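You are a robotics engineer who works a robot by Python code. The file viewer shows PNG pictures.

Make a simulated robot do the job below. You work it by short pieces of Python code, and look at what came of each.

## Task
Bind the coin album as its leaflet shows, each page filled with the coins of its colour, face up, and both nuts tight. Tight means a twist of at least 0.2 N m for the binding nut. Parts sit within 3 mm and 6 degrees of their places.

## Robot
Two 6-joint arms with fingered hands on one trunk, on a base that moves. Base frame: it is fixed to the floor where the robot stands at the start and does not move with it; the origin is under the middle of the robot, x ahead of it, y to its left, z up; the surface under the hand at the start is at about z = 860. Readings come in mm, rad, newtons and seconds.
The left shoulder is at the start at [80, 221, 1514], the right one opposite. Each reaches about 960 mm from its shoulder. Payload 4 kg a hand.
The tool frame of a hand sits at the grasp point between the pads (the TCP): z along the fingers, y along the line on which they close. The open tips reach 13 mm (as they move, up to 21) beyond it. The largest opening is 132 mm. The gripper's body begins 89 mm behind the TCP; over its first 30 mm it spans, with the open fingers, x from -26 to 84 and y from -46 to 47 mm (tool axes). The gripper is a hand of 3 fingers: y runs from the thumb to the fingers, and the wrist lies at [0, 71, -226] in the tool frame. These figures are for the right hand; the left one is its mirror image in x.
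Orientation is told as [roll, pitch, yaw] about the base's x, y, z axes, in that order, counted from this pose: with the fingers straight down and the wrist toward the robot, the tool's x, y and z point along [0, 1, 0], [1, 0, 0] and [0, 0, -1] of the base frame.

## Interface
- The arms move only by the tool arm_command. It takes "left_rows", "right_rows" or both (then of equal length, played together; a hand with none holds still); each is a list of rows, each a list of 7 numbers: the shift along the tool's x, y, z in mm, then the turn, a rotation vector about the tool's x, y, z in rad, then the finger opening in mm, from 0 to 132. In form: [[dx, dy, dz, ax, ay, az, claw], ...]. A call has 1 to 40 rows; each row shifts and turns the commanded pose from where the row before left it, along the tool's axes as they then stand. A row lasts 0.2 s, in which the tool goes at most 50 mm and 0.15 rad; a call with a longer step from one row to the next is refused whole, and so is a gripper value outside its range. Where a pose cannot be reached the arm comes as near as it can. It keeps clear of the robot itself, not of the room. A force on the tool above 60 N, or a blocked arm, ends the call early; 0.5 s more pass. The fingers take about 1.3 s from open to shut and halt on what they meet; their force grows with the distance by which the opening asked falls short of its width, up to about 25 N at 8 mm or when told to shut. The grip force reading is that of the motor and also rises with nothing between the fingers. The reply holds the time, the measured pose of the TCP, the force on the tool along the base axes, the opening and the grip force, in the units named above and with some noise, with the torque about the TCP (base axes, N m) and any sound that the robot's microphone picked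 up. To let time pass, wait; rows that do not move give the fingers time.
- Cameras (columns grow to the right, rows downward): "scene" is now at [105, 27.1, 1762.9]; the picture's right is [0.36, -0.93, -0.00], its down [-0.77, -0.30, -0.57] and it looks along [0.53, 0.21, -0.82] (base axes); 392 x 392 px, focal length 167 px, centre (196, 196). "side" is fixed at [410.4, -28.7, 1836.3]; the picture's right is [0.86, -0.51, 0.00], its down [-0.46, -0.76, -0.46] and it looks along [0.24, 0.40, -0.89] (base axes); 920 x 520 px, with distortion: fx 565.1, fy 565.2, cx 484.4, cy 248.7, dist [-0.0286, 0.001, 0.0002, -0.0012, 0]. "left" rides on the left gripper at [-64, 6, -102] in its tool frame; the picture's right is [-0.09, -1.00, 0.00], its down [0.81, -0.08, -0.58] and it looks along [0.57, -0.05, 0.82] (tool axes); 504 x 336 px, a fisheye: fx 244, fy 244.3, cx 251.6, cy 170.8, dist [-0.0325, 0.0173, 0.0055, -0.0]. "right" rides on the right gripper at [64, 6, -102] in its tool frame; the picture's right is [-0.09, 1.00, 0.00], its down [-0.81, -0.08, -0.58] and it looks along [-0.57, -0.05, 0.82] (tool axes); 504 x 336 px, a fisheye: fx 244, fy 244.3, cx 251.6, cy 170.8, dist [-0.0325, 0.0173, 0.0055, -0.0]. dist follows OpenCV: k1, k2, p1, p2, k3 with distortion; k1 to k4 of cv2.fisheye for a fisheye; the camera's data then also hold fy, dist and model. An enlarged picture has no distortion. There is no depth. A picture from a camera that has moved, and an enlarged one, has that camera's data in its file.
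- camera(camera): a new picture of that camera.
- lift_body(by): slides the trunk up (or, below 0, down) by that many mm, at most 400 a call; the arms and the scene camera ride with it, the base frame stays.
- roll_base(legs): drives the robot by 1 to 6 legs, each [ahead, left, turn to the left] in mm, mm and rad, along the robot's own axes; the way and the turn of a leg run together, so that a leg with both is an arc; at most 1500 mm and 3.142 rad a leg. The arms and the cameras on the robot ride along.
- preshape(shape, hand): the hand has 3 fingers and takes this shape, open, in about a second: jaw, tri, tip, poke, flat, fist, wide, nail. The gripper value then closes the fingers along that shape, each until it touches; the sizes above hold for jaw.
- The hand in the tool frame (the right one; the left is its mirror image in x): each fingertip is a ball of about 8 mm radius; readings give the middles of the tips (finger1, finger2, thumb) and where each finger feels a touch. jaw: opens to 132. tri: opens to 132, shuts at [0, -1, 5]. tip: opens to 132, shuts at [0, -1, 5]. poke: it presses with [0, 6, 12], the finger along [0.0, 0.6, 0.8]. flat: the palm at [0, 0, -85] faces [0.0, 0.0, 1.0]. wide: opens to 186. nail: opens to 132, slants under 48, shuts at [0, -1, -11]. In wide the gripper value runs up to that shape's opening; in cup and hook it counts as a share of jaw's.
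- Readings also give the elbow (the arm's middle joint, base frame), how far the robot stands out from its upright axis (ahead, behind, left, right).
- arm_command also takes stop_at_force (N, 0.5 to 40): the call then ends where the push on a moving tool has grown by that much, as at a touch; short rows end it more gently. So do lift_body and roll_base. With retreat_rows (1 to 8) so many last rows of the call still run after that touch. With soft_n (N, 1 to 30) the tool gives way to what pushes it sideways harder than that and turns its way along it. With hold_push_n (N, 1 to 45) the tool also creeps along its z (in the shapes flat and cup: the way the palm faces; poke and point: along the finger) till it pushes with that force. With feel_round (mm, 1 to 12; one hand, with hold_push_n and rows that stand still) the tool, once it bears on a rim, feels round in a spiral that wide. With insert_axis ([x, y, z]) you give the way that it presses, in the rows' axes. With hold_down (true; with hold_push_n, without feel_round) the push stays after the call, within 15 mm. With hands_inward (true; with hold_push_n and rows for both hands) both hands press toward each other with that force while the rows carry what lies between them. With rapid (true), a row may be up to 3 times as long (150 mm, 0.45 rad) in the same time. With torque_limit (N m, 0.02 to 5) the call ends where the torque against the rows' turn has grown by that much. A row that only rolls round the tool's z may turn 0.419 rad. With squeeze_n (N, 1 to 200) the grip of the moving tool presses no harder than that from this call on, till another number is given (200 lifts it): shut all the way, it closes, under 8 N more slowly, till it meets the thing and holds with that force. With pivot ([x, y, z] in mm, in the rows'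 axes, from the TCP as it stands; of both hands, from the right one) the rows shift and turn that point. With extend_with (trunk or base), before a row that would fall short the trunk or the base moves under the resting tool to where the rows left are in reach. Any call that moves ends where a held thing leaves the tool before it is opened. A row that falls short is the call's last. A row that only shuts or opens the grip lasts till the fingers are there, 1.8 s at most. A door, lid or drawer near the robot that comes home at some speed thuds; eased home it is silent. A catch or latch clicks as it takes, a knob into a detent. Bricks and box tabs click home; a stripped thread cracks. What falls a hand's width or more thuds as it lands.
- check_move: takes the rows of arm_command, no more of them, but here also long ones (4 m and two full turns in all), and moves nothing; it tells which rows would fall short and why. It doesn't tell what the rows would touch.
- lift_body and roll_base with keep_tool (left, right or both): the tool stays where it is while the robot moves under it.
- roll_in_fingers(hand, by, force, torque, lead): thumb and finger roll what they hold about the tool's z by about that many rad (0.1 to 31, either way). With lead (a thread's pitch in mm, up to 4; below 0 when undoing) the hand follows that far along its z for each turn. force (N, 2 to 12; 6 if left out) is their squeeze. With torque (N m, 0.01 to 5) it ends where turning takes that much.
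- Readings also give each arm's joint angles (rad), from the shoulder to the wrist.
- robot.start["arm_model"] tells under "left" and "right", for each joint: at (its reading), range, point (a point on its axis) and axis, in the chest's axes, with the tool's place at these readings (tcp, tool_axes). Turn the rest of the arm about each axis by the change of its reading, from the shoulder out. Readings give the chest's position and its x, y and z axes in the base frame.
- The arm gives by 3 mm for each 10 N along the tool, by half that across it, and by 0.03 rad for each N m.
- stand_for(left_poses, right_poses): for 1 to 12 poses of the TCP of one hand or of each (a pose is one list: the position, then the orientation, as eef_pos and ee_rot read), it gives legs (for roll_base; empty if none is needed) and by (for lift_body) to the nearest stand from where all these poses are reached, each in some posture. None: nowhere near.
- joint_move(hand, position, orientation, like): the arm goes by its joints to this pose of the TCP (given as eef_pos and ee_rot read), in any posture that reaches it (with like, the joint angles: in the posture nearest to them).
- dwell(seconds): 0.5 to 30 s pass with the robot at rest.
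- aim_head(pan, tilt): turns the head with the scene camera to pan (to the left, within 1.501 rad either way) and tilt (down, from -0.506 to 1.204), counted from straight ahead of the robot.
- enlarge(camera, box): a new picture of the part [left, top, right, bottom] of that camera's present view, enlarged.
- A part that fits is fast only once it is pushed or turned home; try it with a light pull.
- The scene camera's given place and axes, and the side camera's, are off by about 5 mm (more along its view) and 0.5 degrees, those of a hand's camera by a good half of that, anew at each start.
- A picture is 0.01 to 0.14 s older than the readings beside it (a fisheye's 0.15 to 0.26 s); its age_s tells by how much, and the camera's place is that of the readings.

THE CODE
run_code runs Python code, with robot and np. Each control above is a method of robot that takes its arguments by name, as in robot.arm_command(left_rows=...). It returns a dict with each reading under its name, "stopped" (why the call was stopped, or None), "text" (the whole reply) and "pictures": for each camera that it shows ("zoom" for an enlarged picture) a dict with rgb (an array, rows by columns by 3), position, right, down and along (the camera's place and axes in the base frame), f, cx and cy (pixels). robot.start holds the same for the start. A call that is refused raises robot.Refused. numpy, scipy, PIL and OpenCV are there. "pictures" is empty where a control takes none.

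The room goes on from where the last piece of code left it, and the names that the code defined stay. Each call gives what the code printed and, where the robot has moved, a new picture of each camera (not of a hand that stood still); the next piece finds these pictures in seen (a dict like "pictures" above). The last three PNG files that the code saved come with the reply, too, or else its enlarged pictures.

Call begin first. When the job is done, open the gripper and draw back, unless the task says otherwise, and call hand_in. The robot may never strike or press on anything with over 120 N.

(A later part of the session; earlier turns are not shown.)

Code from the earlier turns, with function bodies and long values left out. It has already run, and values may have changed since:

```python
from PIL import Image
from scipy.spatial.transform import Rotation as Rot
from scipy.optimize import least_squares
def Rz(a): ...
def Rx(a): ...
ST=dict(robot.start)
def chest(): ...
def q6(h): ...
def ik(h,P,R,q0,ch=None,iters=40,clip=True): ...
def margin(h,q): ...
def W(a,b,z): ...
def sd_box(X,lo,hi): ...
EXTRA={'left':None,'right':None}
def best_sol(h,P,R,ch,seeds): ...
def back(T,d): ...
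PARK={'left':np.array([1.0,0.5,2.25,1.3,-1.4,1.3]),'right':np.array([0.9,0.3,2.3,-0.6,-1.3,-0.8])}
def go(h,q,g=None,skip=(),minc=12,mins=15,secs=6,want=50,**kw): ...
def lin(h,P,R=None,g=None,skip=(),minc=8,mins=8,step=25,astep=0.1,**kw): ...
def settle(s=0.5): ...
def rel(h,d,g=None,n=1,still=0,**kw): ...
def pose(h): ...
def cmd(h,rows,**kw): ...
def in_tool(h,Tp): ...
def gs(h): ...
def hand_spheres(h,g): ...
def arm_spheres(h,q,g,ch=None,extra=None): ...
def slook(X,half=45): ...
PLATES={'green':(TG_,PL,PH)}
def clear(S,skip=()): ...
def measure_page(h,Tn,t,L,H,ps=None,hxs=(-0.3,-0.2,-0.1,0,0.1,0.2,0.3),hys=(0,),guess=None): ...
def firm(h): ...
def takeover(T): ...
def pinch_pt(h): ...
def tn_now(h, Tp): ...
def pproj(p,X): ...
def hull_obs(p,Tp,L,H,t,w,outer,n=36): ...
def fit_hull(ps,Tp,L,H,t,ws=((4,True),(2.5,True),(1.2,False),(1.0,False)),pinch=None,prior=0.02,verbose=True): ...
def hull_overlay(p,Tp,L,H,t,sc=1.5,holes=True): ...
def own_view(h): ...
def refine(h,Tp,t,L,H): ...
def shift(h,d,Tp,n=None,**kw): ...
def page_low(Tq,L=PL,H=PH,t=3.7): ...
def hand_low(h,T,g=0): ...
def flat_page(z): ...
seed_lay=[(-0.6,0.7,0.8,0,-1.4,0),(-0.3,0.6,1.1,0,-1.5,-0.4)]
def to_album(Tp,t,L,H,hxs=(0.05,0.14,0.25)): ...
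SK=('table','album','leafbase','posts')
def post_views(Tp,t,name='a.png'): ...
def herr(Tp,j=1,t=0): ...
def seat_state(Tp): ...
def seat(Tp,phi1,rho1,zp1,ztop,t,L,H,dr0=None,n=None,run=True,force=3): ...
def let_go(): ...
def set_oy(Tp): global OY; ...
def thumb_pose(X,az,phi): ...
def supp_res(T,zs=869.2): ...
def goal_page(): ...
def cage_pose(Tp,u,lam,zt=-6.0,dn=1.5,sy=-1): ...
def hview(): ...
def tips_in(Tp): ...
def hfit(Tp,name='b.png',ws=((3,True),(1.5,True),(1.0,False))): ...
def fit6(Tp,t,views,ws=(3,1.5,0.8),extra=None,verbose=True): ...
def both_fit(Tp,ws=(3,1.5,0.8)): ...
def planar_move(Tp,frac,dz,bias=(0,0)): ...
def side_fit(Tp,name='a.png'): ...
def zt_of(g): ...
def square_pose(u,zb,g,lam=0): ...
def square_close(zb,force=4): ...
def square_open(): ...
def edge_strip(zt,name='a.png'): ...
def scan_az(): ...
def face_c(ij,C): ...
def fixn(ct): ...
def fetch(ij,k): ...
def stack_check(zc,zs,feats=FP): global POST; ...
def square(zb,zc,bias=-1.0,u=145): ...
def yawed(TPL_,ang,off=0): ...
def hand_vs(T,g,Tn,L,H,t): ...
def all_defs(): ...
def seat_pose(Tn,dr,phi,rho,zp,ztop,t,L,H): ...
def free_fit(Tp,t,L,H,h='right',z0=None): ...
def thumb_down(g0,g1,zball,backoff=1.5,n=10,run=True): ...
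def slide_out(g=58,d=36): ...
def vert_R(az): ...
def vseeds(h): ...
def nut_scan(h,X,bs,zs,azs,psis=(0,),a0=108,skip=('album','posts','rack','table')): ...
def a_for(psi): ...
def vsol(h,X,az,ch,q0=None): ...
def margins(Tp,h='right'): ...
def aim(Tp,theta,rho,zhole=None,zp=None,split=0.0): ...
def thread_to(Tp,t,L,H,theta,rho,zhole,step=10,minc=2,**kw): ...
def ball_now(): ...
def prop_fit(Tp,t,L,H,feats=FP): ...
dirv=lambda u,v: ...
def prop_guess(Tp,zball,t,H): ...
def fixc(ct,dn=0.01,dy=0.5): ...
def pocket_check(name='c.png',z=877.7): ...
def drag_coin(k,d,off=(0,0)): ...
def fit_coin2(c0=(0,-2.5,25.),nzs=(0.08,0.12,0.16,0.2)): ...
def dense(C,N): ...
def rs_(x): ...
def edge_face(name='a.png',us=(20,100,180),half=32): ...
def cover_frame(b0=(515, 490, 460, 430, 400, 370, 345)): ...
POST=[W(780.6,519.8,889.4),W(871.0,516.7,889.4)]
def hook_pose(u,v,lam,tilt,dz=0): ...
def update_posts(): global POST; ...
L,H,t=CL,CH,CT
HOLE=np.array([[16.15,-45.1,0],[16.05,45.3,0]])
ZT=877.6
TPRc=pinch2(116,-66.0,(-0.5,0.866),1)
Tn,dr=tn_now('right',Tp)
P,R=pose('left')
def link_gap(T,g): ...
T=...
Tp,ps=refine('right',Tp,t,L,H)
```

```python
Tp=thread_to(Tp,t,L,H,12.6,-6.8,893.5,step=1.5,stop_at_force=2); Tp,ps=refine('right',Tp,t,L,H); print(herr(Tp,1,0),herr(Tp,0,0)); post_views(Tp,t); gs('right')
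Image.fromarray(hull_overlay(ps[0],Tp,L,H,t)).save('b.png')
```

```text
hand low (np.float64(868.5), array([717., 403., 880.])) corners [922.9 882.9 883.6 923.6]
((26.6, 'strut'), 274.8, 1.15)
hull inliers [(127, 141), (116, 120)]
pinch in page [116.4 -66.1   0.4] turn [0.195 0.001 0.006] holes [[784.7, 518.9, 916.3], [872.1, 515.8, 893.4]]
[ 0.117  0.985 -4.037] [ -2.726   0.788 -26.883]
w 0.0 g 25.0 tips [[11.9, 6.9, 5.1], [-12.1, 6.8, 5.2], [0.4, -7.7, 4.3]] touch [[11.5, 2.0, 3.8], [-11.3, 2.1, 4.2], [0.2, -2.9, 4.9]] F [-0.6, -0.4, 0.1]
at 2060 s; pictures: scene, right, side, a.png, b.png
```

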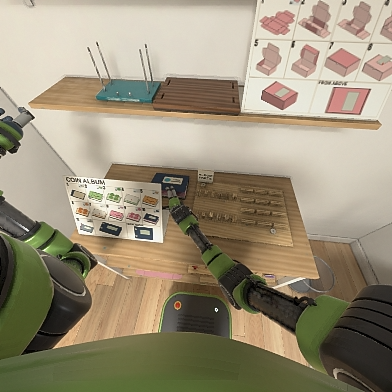

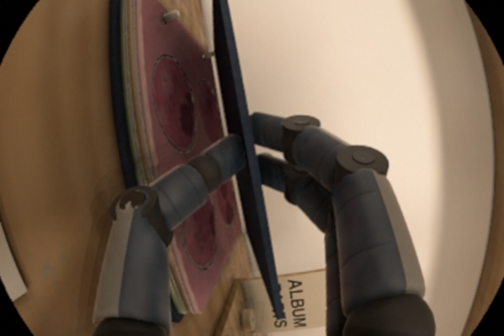

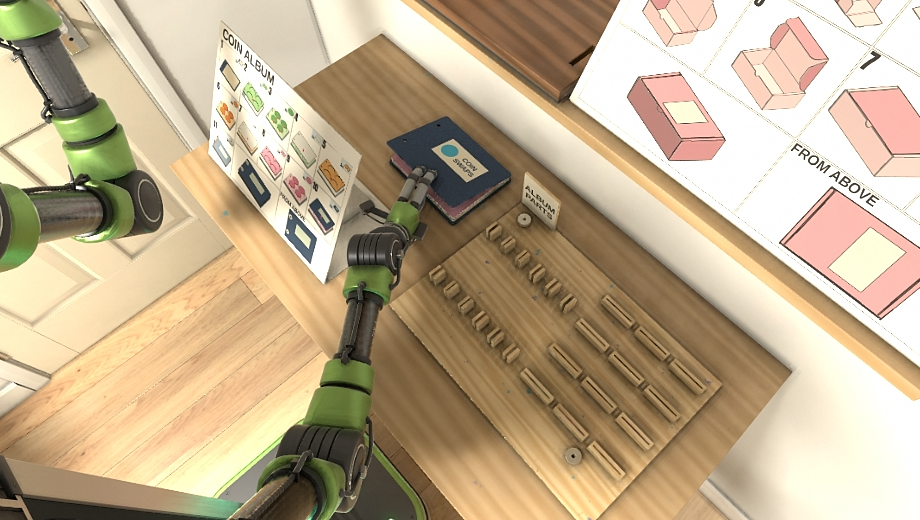

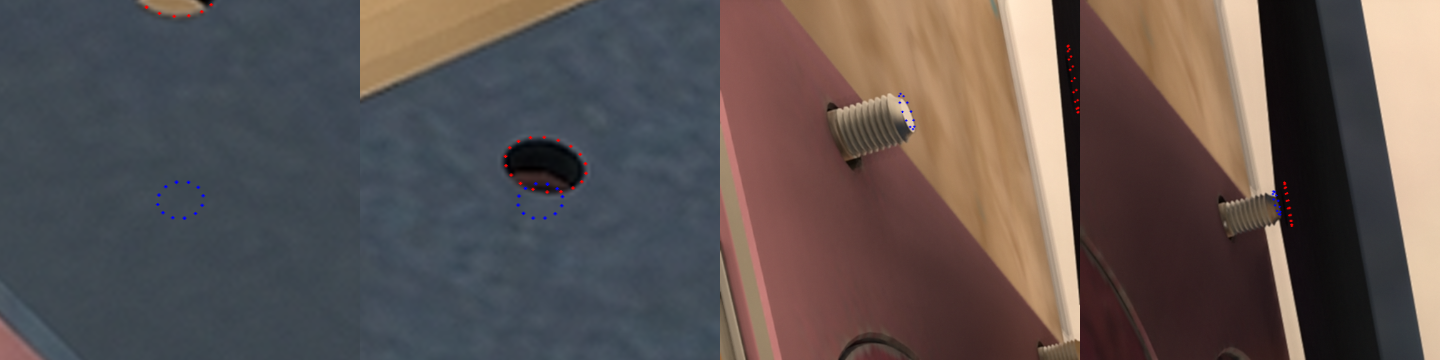

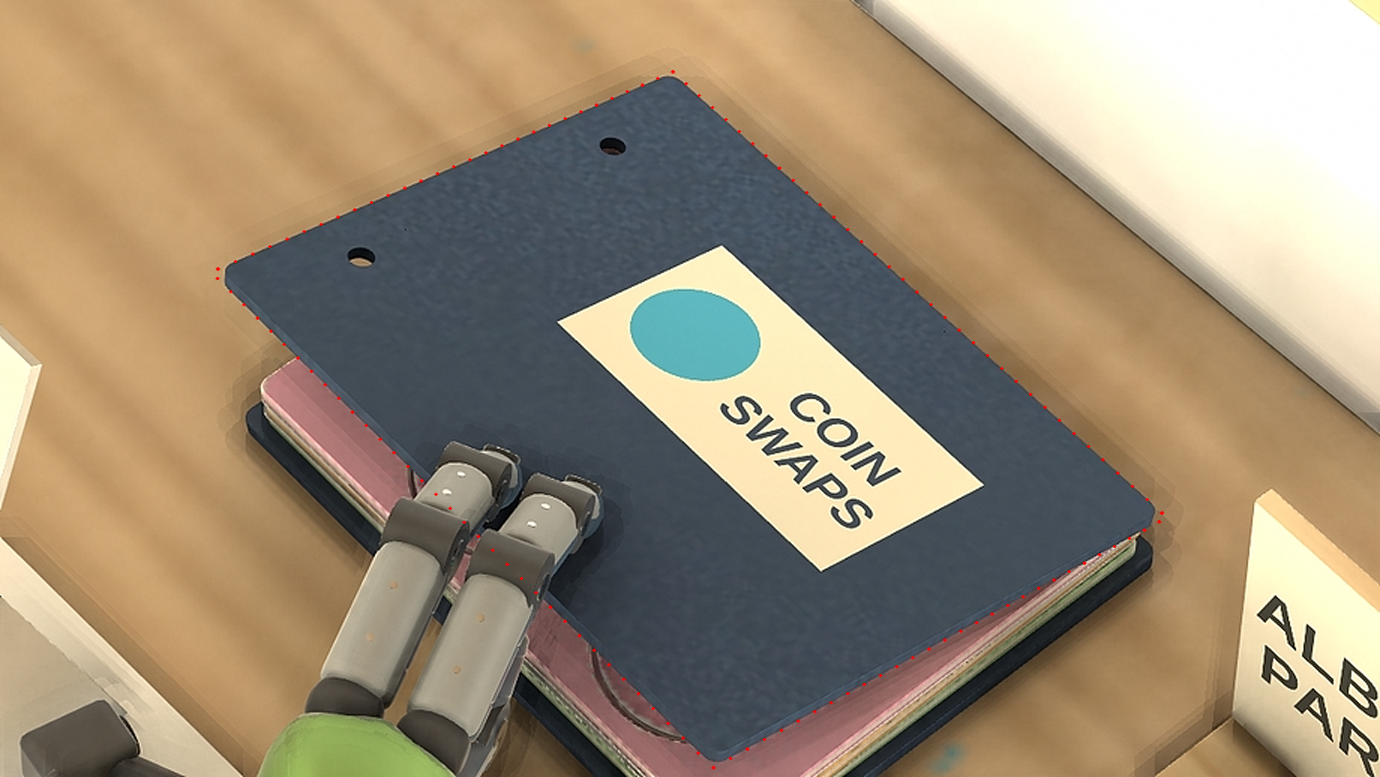

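```python
Tp=shift('right',[0.25,0.9,-0.5],Tp,n=3,stop_at_force=2); Tp,ps=refine('right',Tp,t,L,H); e=herr(Tp,1,0); print(e)
Tp=shift('right',[e[0]*0.5,e[1]*0.5,-5.5],Tp,n=9,stop_at_force=2); Tp,ps=refine('right',Tp,t,L,H); print(herr(Tp,1,0),herr(Tp,0,0),page_low(Tp,L,H,t)); post_views(Tp,t); gs('right'); print(hand_low('right',pose('right')),link_gap(pose('right'),0))
```

```text
hull inliers [(102, 141), (117, 121)]
pinch in page [115.8 -65.2   0.4] turn [0.196 0.001 0.006] holes [[784.4, 519.3, 915.9], [871.8, 516.0, 893.0]]
[ 0.384  0.788 -3.589]
hull inliers [(135, 142), (102, 125)]
pinch in page [117.2 -66.5   0.7] turn [0.186 0.    0.002] holes [[786.1, 521.2, 910.5], [873.7, 518.1, 888.6]]
[-1.521 -1.269  0.778] [ -4.127  -1.524 -21.135] [917.7 878.1 878.2 917.7]
w 0.0 g 25.2 tips [[11.9, 6.9, 5.1], [-12.1, 6.8, 5.2], [0.4, -7.7, 4.3]] touch [[12.1, 2.3, 4.2], [-11.9, 2.5, 3.9], [-0.6, -2.2, 4.6]] F [-0.6, -0.2, 0.3]
(np.float64(862.9), array([717., 405., 874.])) [18.2 10.7  4.8  5.4 11.3 18.5]
at 2064 s; pictures: scene, right, side, a.png
```

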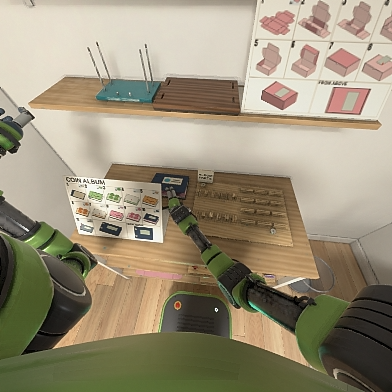

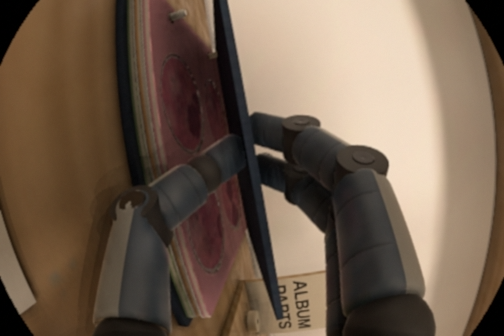

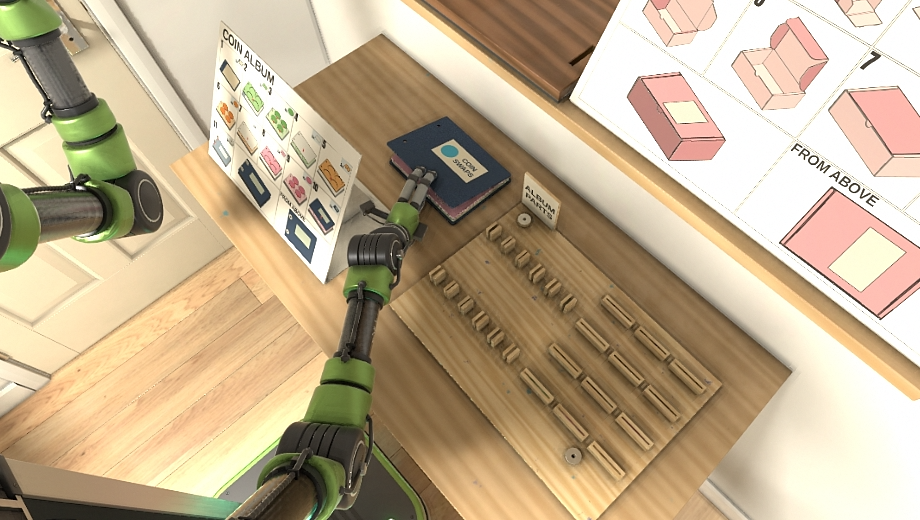

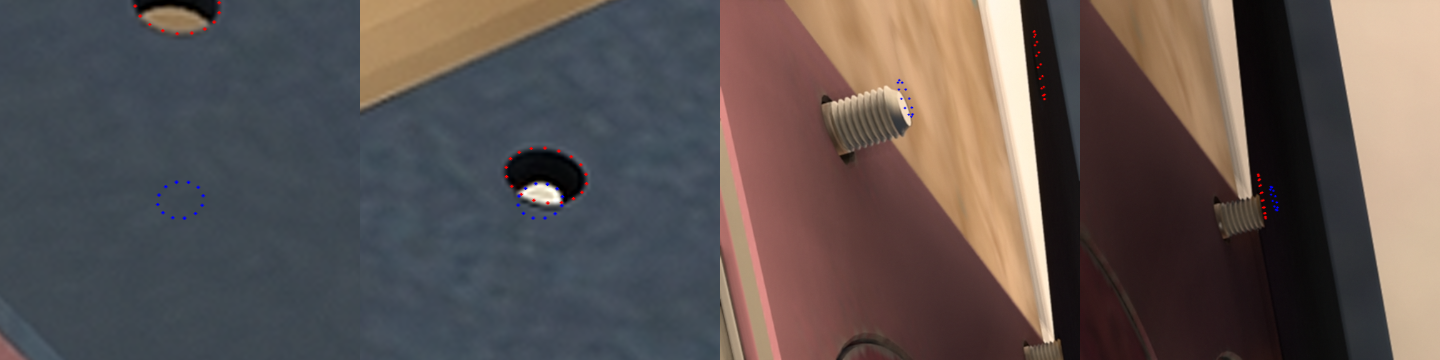

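```python
Tp=shift('right',[-0.9,-0.5,0],Tp,n=3,stop_at_force=2); Tp,ps=refine('right',Tp,t,L,H); print(herr(Tp,1,0),herr(Tp,0,0),page_low(Tp,L,H,t)); post_views(Tp,t)
RZ=0.003; set_oy(Tp); print(seat_state(Tp)[1:]); Tn,dr,*_=seat_state(Tp)
for args in((4,-6.6,913.5),(6,-6.3,911.5),(8,-6,909.5),(10,-5.7,907.5)):
    seat(Tp,*args,877.6,t,L,H,run=False); print(link_gap(seat_pose(Tn,dr,*args,877.6,t,L,H)[0],0))
```

```text
hull inliers [(132, 140), (96, 124)]
pinch in page [117.2 -66.3   0.7] turn [0.184 0.    0.   ] holes [[785.0, 521.0, 910.6], [872.7, 518.0, 888.9]]
[-0.532 -1.191  0.477] [ -3.074  -1.305 -21.198] [917.6 878.5 878.5 917.6]
OY -0.6581198935022177
(0.18383876685640138, np.float64(1.6007758565395278), np.float64(-6.623455884559319), np.float64(915.6996548311964))
from phi 1.6 rho -6.6 zp 915.7 | theta 11.6 holes [908.9 888.1] corners [915.6 878.1 877.6 915. ] hand 862.7 ((26.9, 'strut'), 277.2, 1.14)
[21.  13.3  6.4  4.8  9.5 16.4]
from phi 1.6 rho -6.6 zp 915.7 | theta 10.7 holes [907.5 888.1] corners [913.7 878.8 877.6 912.5] hand 862.4 ((27.0, 'strut'), 276.9, 1.14)
[22.5 14.6  7.1  4.1  7.9 14.4]
from phi 1.6 rho -6.6 zp 915.7 | theta 9.9 holes [906.1 888.2] corners [911.8 879.4 877.6 910. ] hand 862.1 ((27.1, 'strut'), 276.6, 1.15)
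[23.9 15.8  7.7  3.5  6.3 12.5]
from phi 1.6 rho -6.6 zp 915.7 | theta 9.0 holes [904.7 888.1] corners [909.9 880.  877.6 907.5] hand 861.9 ((26.0, 'leaflet'), 276.4, 1.15)
[25.2 17.   8.5  3.1  4.7 10.5]
at 2065 s; pictures: scene, side, a.png
```

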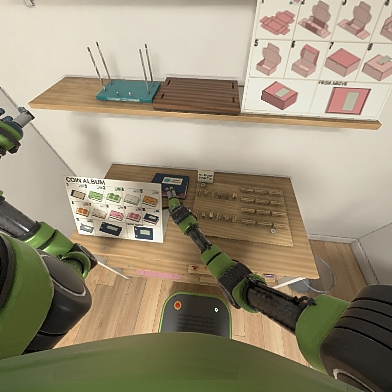

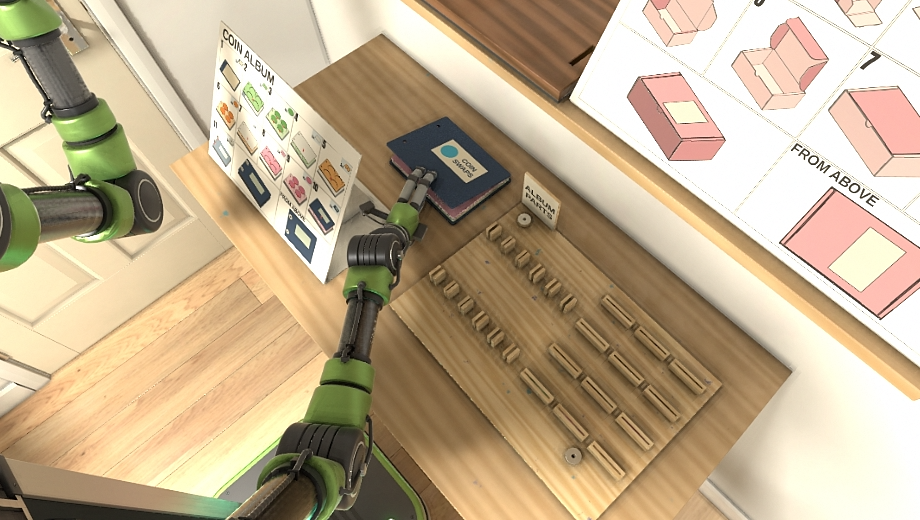

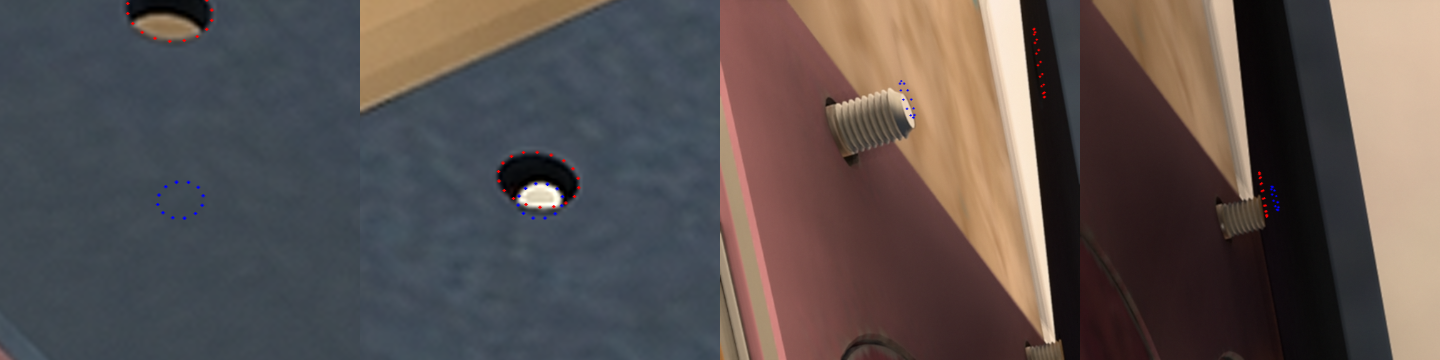

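```python
ZT=878.4; POST[1]=POST[1]+W(0.15,0.3,0); POST[0]=POST[0]+W(0.15,0.3,0)
seat(Tp,9.5,-5.6,910.0,878.0,t,L,H,run=False); print(link_gap(seat_pose(Tn,dr,9.5,-5.6,910.0,878.0,t,L,H)[0],0))
Tp=seat(Tp,9.5,-5.6,910.0,878.0,t,L,H,n=14); Tp,ps=refine('right',Tp,t,L,H); print(herr(Tp,1,0),herr(Tp,0,0),page_low(Tp,L,H,t)); post_views(Tp,t)
```

```text
from phi 1.6 rho -6.6 zp 915.7 | theta 10.4 holes [905.5 887.1] corners [911.1 878.  878.4 911.5] hand 863.9 ((25.9, 'leaflet'), 276.2, 1.15)
[24.2 16.1  8.1  3.7  6.3 12.2]
from phi 1.6 rho -6.6 zp 915.7 | theta 10.4 holes [905.5 887.1] corners [911.1 878.  878.4 911.5] hand 863.9 ((25.9, 'leaflet'), 276.2, 1.15)
w 0.2 g 24.8 tips [[11.4, 5.4, 4.1], [-11.5, 5.9, 4.3], [0.4, -7.7, 4.3]] touch [[12.2, -0.1, 4.4], [-12.1, 0.8, 4.2], [0.2, -3.0, 4.0]] F [0.1, 0.7, -0.7]
hull inliers [(134, 137), (96, 103)]
pinch in page [117.6 -67.1   0.2] turn [ 0.011 -0.    -0.001] holes [[783.6, 519.1, 904.1], [872.2, 516.4, 886.4]]
[0.183 0.695 2.965] [ -1.457   0.877 -14.71 ] [909.5 877.6 877.9 909.7]
at 2069 s; pictures: scene, right, side, a.png
```

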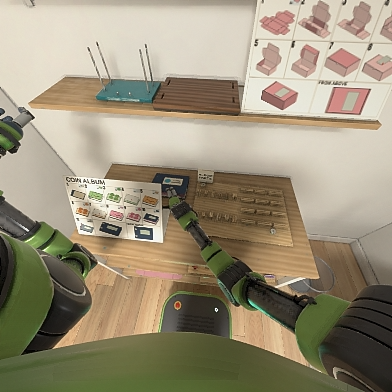

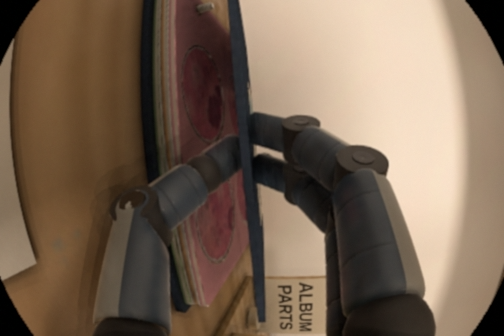

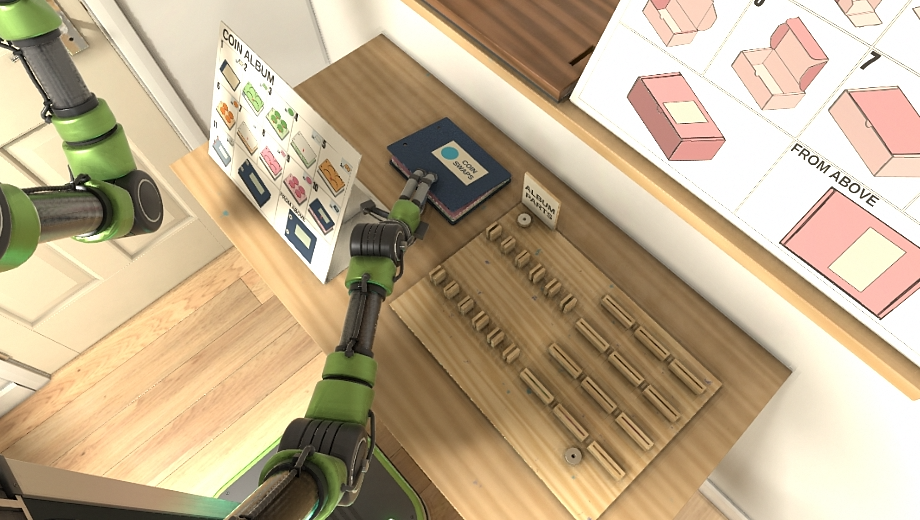

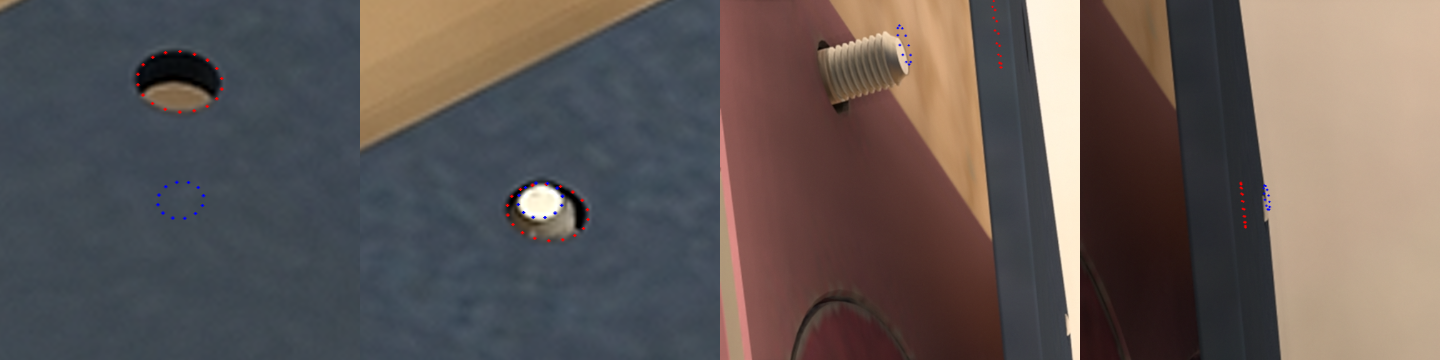

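```python
EXTRA['right']=None
rel('right',[0,0,2.5],g=6); cmd('right',[[0,0,0,0,0,0,g] for g in (8,8)]); settle(); gs('right'); zb_=ball_now()[2]; print(zb_,link_gap(pose('right'),8))
def planar_hull(Tg,t,L,H):
    p=slook(Tg[0]+Tg[1]@[L/2,0,0],54); T=Tg
    for w,outer in((3,True),(1.5,False),(1.0,False)):
        B,u,nn,sc_=hull_obs(p,T,L,H,t,w,outer)
        mv=lambda x: (T[0]+T[1]@[x[0],x[1],0],T[1]@Rz(x[2]/100))
        s=least_squares(lambda x:((pproj(p,mv(x)[0]+B@mv(x)[1].T)-u)*nn).sum(1)*sc_,[0,0,0],loss='cauchy',f_scale=0.3); T=mv(s.x)
    print('inl',(np.abs(s.fun)<0.35).sum(),len(s.fun)); return T
def prop_guess(Tp,zball,t,H):
    c=(ball_now()-Tp[0])@Tp[1]; d=78.5-max(c[1],-H/2); ex=max(0,-H/2-c[1]); hh=np.sqrt(max(8.5**2-ex**2,0))
    psi=np.arcsin((zball+hh-ZT)/d); F_=flat_page(0); yaw=Rot.from_matrix(F_[1].T@Tp[1]).as_euler('ZXY')[0]
    R_=F_[1]@Rz(yaw)@Rx(-psi); o_=Tp[0]+Tp[1]@HOLE[1]-R_@HOLE[1]; o_[2]=ZT-(R_@[0,78.5,-t/2])[2]; return (o_,R_)
def prop_fit2(Tp):
    T=planar_hull(prop_guess(Tp,ball_now()[2],t,H),t,L,H); print('far',herr(T,1,0).round(1),'near',herr(T,0,t).round(1),'ball in page',((ball_now()-T[0])@T[1]).round(1),'z',ball_now()[2].round(1)); post_views(T,t); return T
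thumb_down(8,84,zb_-2.5,backoff=3.3,n=22); print(link_gap(pose('right'),84)); Tp=prop_fit2(Tp)
```

```text
w 7.1 g 0.1 tips [[12.0, 9.6, 5.4], [-12.5, 10.1, 4.7], [-0.9, -12.3, 4.4]] touch [None, None, [-0.2, -4.1, 4.5]] F [0.0, 0.9, 0.1]
899.73499168284 [24.9 16.8  8.8  4.1  6.1 11.8]
ball [756.8 418.3 899.6] [753.9 416.8 897.2] low 865.3 thumb link [[704.7, 885.7], [714.3, 886.8], [723.9, 886.9], [733.4, 887.0], [743.0, 887.1], [752.6, 888.2]] ((28.8, 'leaflet'), 276.2, 1.05)
w 83.2 g 0.1 tips [[12.2, 49.8, 4.5], [-12.2, 50.4, 4.9], [0.2, -50.4, 4.3]] touch [None, None, [-0.1, -42.9, 4.1]] F [0.4, 0.2, -0.5]
[34.5 27.2 19.7 13.4  9.9 10.6]
inl 116 134
far [-0.5  0.3  3.1] near [ -1.7   0.5 -12.5] ball in page [118.7 -70.5 -10.4] z 898.3
at 2077 s; pictures: scene, right, side, a.png
```

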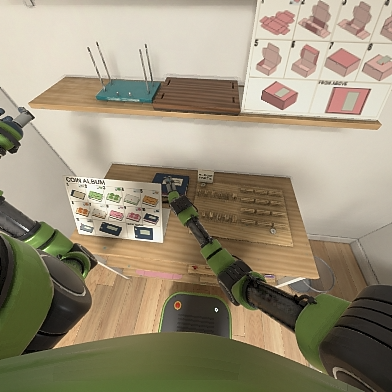

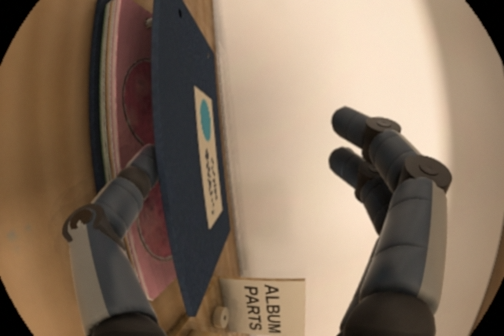

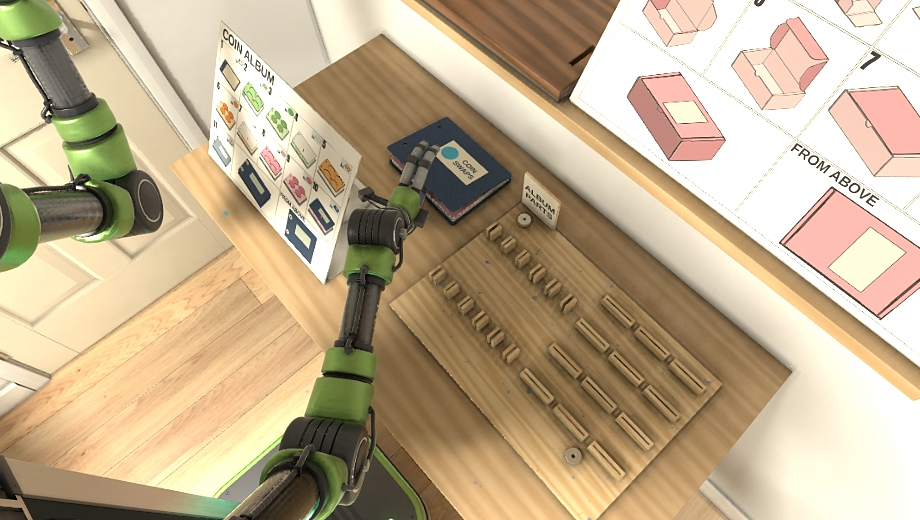

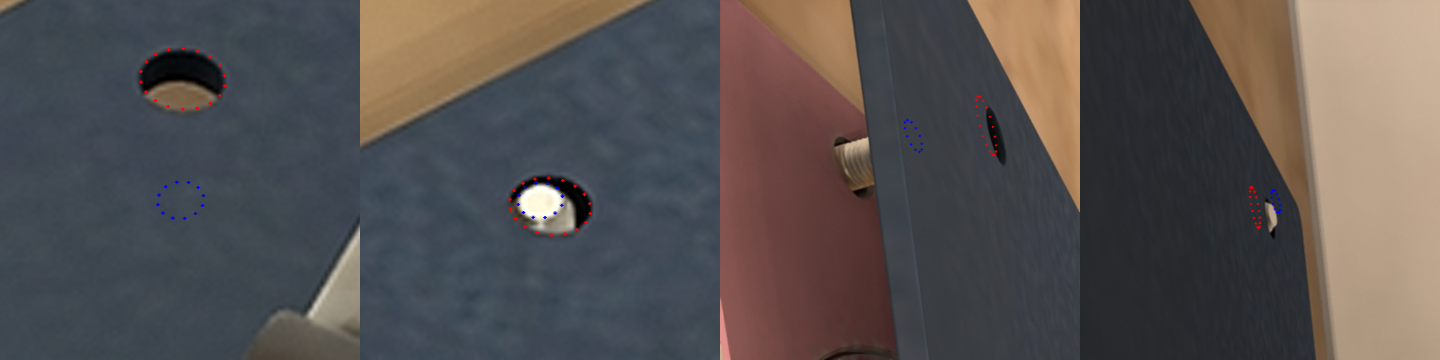

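```python
r=rel('right',W(-1.6,-0.2,-8.3),n=14,g=84,stop_at_force=1.8); settle(); gs('right'); print(link_gap(pose('right'),84)); Tp=prop_fit2(Tp); Image.open('a.png').save('b.png')
F_=flat_page(ZT)
r=rel('right',dirv(0.63,-0.78)*14,n=16,g=84,stop_at_force=2.2); settle(); gs('right'); Tp=prop_fit2(Tp)
```

```text
w 82.7 g 0.1 tips [[12.2, 49.8, 4.5], [-12.2, 50.4, 4.9], [0.2, -50.4, 4.3]] touch [None, None, [-0.4, -42.5, 3.0]] F [0.5, -0.9, -0.3]
[32.8 24.8 16.1  8.1  2.3  2.4]
inl 132 136
far [-0.2 -0.   4.7] near [-0.7  0.6 -5.8] ball in page [118.2 -71.4 -10.5] z 890.0
w 84.6 g 0.1 tips [[12.2, 49.8, 4.5], [-12.2, 50.4, 4.9], [-0.4, -51.9, 4.6]] touch [None, None, [-0.1, -42.9, 4.7]] F [-0.6, 0.2, -0.6]
inl 134 136
far [0.2 0.7 5.3] near [-0.1  2.4 -3.5] ball in page [125.6 -82.5 -10.3] z 888.7
at 2085 s; pictures: scene, right, side, b.png, a.png
```

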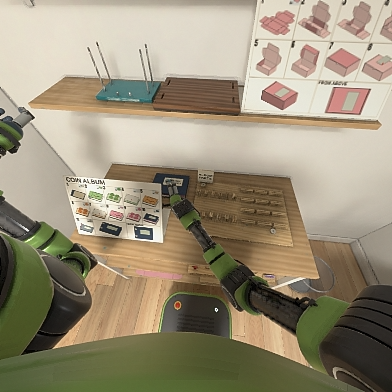

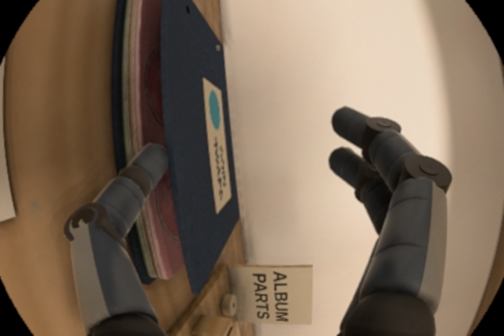

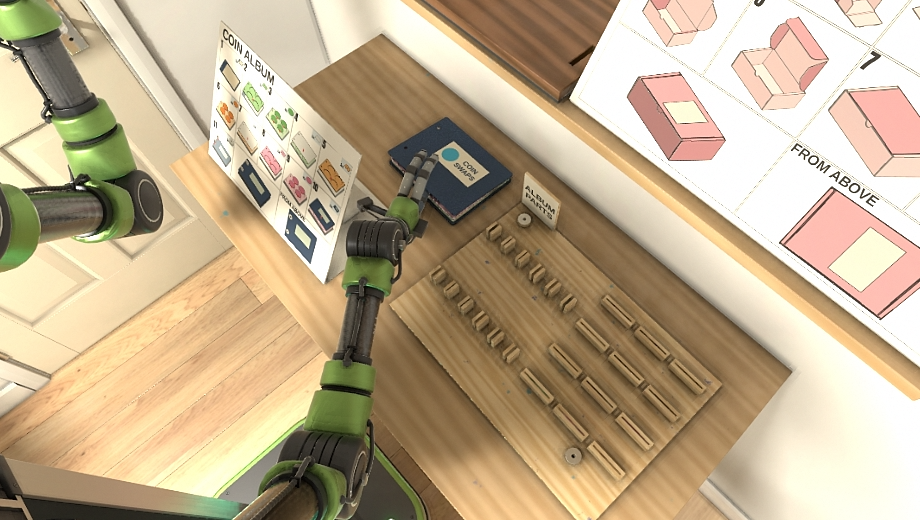

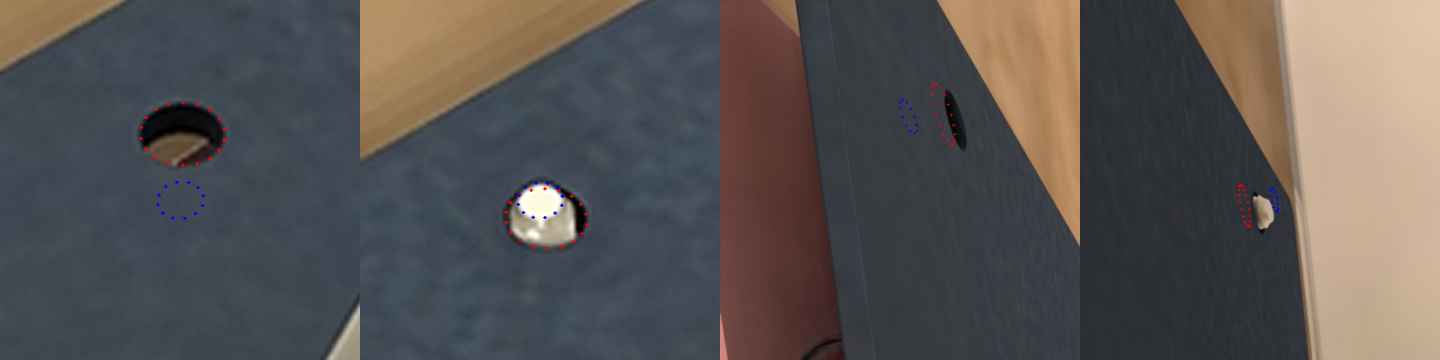

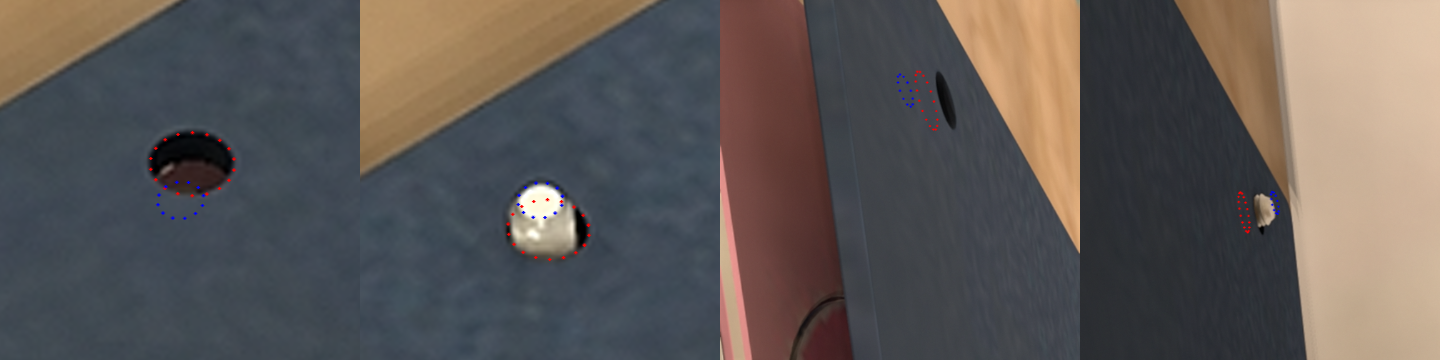

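```python
print(((ball_now()-F_[0])@F_[1]).round(1))
r=rel('right',F_[1]@[-2.3,-4.0,0],n=12,g=84,stop_at_force=2.2); settle(); gs('right'); Tp=prop_fit2(Tp); print(((ball_now()-F_[0])@F_[1]).round(1),link_gap(pose('right'),84))
```

```text
[124.4 -81.3  10.3]
w 84.1 g 0.1 tips [[12.2, 49.8, 4.5], [-12.2, 50.4, 4.9], [-0.4, -51.9, 4.6]] touch [None, None, [-1.9, -45.5, 8.5]] F [-0.3, 0.0, -0.6]
inl 131 137
far [-0.6  0.4  5.8] near [-0.8  1.3 -2.1] ball in page [124.6 -86.5  -9.2] z 888.6
[122.1 -85.3  10.2] [47.  38.9 29.8 20.9 12.5  6.3]
at 2088 s; pictures: scene, right, side, a.png
```

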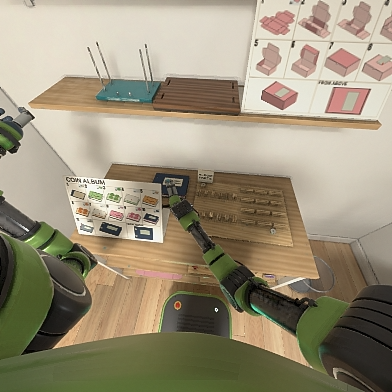

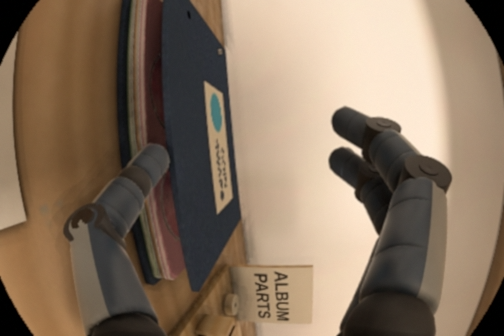

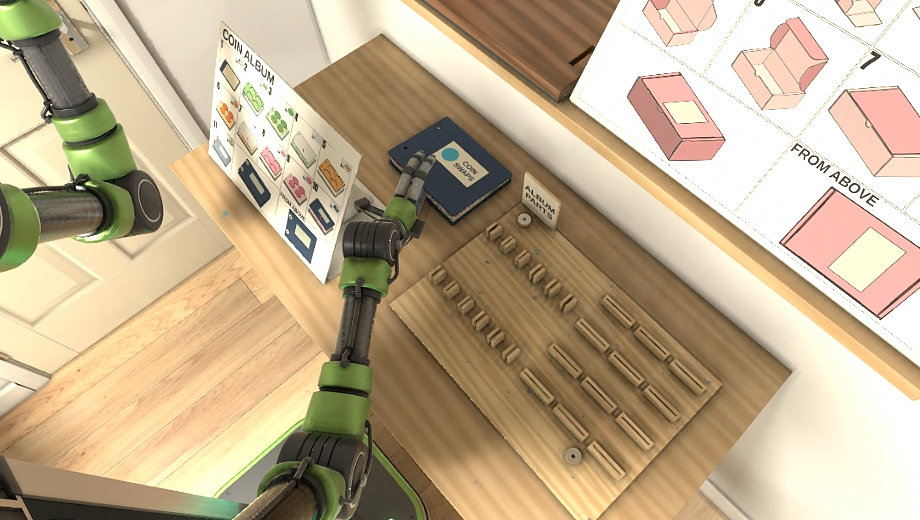

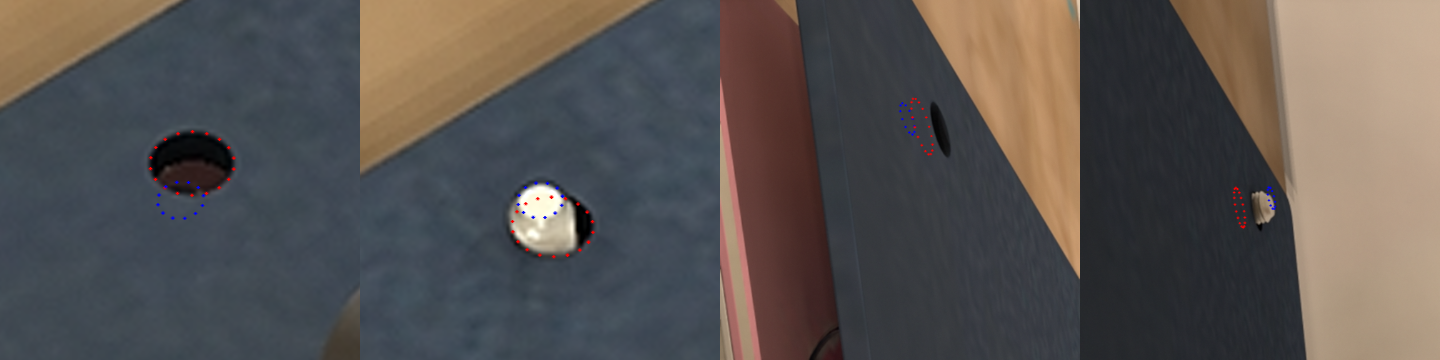

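```python
r=rel('right',F_[1]@[-1.8,0.2,0],n=6,g=84,stop_at_force=2.2); settle(); gs('right'); Tp=prop_fit2(Tp); print(((ball_now()-F_[0])@F_[1]).round(1))
```

```text
w 83.7 g 0.1 tips [[12.2, 49.8, 4.5], [-12.2, 50.4, 4.9], [-0.1, -50.5, 3.7]] touch [None, None, [-2.7, -45.7, 10.5]] F [-0.2, -1.1, 0.6]
inl 70 113
far [-0.4  0.4  5.4] near [-0.7  2.8 -3.4] ball in page [120.8 -88.5  -8.9] z 890.5
[120.5 -85.6  12.1]
at 2090 s; pictures: scene, side, a.png
```

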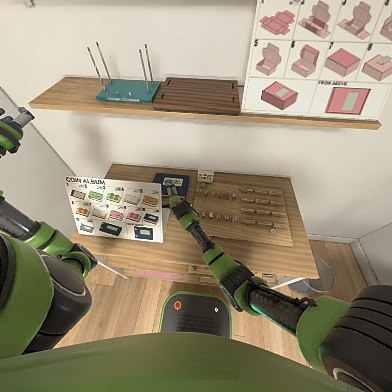

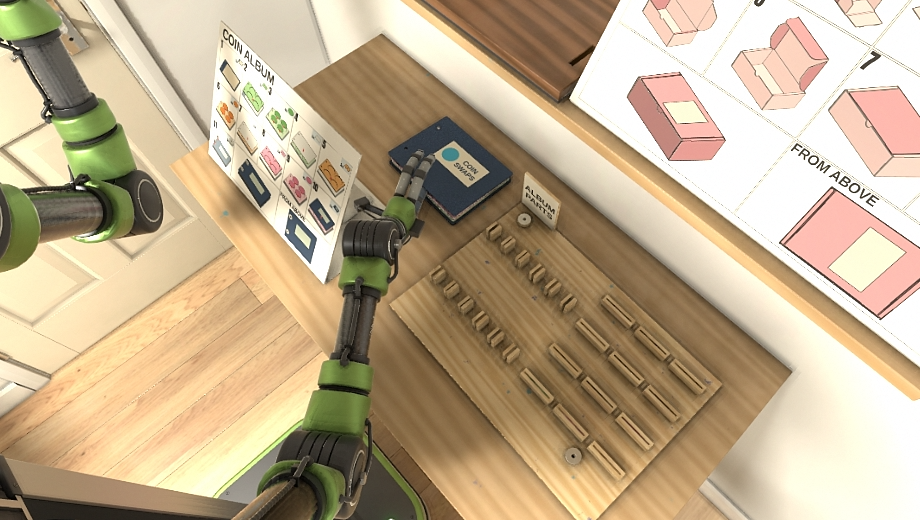

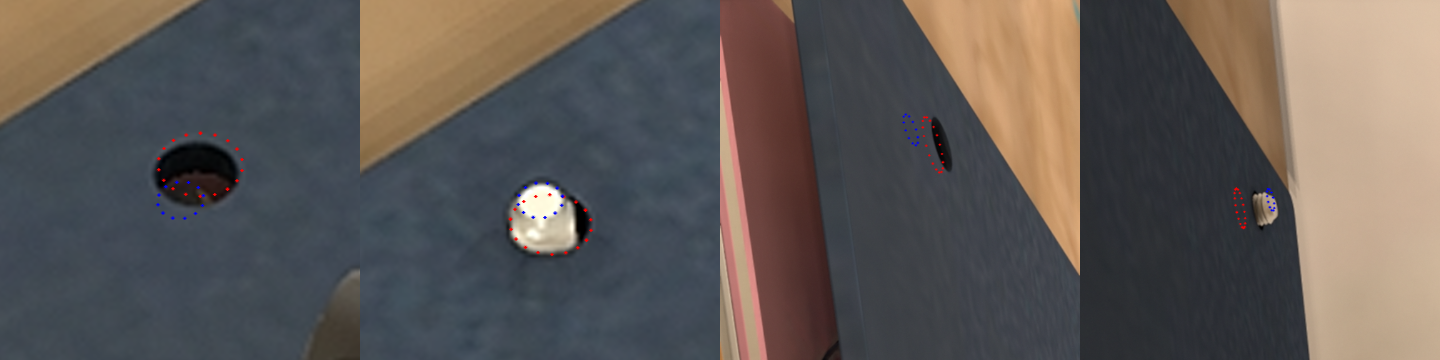

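```python
r=rel('right',F_[1]@[-0.5,-0.5,-4.0],n=10,g=84,stop_at_force=2.2); settle(); gs('right'); post_views(Tp,t); print(((ball_now()-F_[0])@F_[1]).round(1)); Image.fromarray(own_view('right')['rgb']).save('b.png')
```

```text
w 83.5 g 0.0 tips [[12.2, 49.8, 4.5], [-12.2, 50.4, 4.9], [-0.1, -50.5, 3.7]] touch None F [-0.1, 0.1, 0.7]
[120.  -86.2   8.1]
at 2093 s; pictures: scene, right, side, a.png, b.png
```

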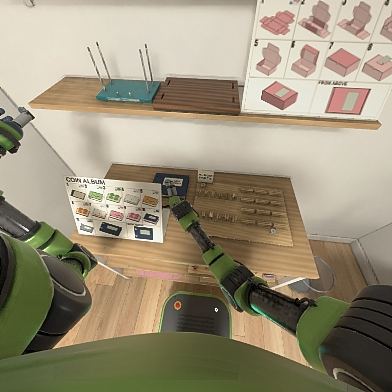

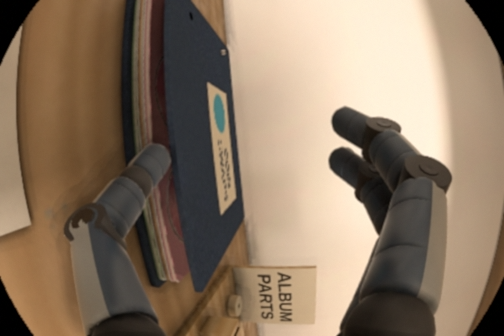

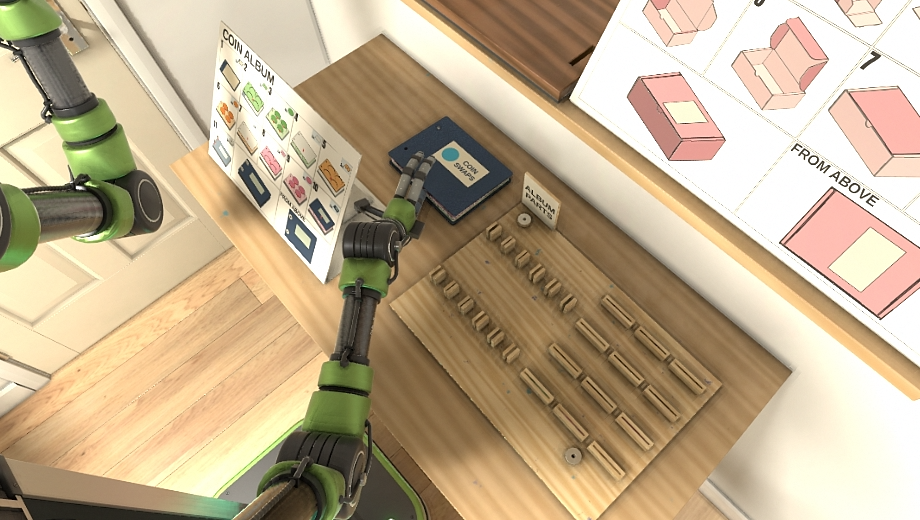

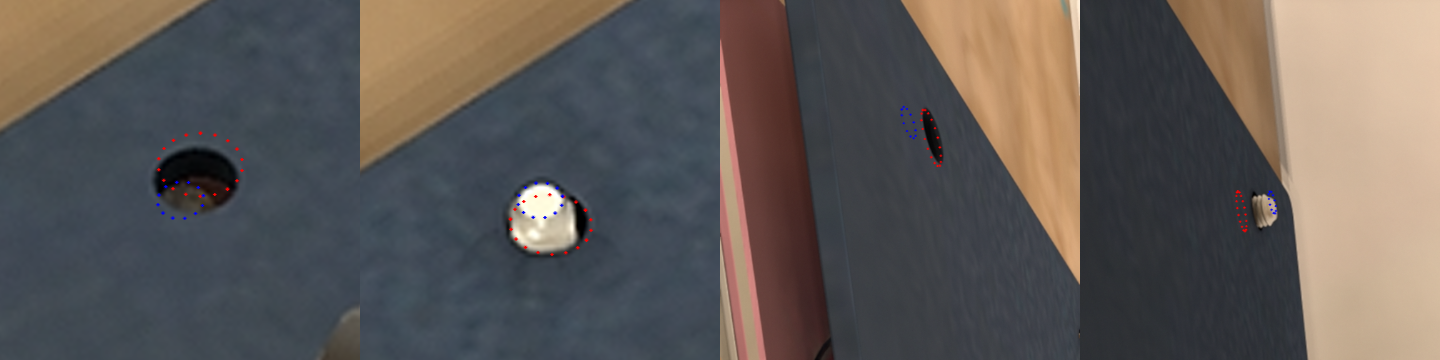

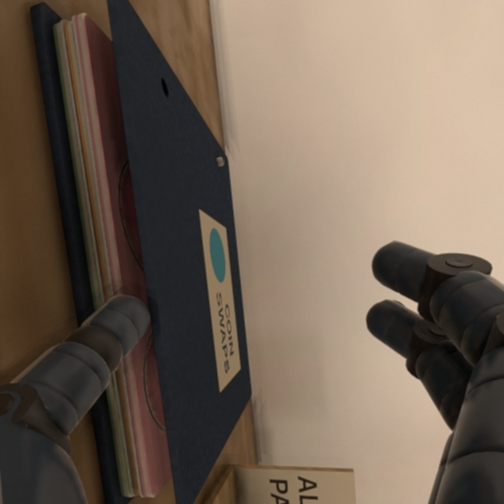

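```python
rel('right',F_[1]@[3,-10,0],n=4,g=84); settle()
def rest_guess(Tp):
    psi=np.arcsin((889.4-ZT)/(78.5+45.1)); F_=flat_page(0); yaw=Rot.from_matrix(F_[1].T@Tp[1]).as_euler('ZXY')[0]
    R_=F_[1]@Rz(yaw)@Rx(-psi); o_=Tp[0]+Tp[1]@HOLE[1]-R_@HOLE[1]; o_[2]=ZT-(R_@[0,78.5,-t/2])[2]; return (o_,R_)
P,R=pose('right'); print(lin('right',P+W(10,-20,70),R,20,skip=SK)); settle()
Tp=planar_hull(rest_guess(Tp),t,L,H); Tp=planar_hull(Tp,t,L,H); print(herr(Tp,1,0).round(1),herr(Tp,0,t).round(1),page_low(Tp,L,H,t)); post_views(Tp,t)
X=Tp[0]+Tp[1]@[L+13,-55,0.8]
for az in(30,40,50,60):
  for ph in(36,45):
    T=thumb_pose(X,az,ph); q=best_sol('right',*T,chest(),list(seed_lay)+[q6('right')]); print(az,ph,None if q is None else (clear(arm_spheres('right',q,20),('album','table')),round(margin('right',q),2),q.round(2)))
```

```text
((16.4, 'leaflet'), 267.9, 0.86)
inl 125 133
inl 125 133
[-0.7 -0.5  6.3] [-0.7  1.7  0. ] [892.6 878.1 878.2 892.7]
30 36 ((-2.7, 'blocks'), 0.5, array([-0.5 ,  0.44,  1.31,  0.01, -1.51, -0.02]))
30 45 ((-0.1, 'blocks'), 0.36, array([-0.5 ,  0.55,  1.19,  0.  , -1.65, -0.02]))
40 36 ((-8.9, 'blocks'), 0.5, array([-0.46,  0.45,  1.3 ,  0.06, -1.51, -0.24]))
40 45 ((-7.5, 'blocks'), 0.36, array([-0.47,  0.55,  1.18,  0.02, -1.65, -0.22]))
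50 36 ((-15.6, 'blocks'), 0.49, array([-0.42,  0.47,  1.26,  0.11, -1.51, -0.45]))
50 45 ((-9.4, 'blocks'), 0.36, array([-0.44,  0.57,  1.15,  0.04, -1.64, -0.43]))
60 36 ((-17.9, 'blocks'), 0.49, array([-0.38,  0.51,  1.2 ,  0.15, -1.52, -0.66]))
60 45 ((-9.5, 'blocks'), 0.38, array([-0.42,  0.6 ,  1.1 ,  0.05, -1.63, -0.62]))
at 2096 s; pictures: scene, right, side, a.png
```

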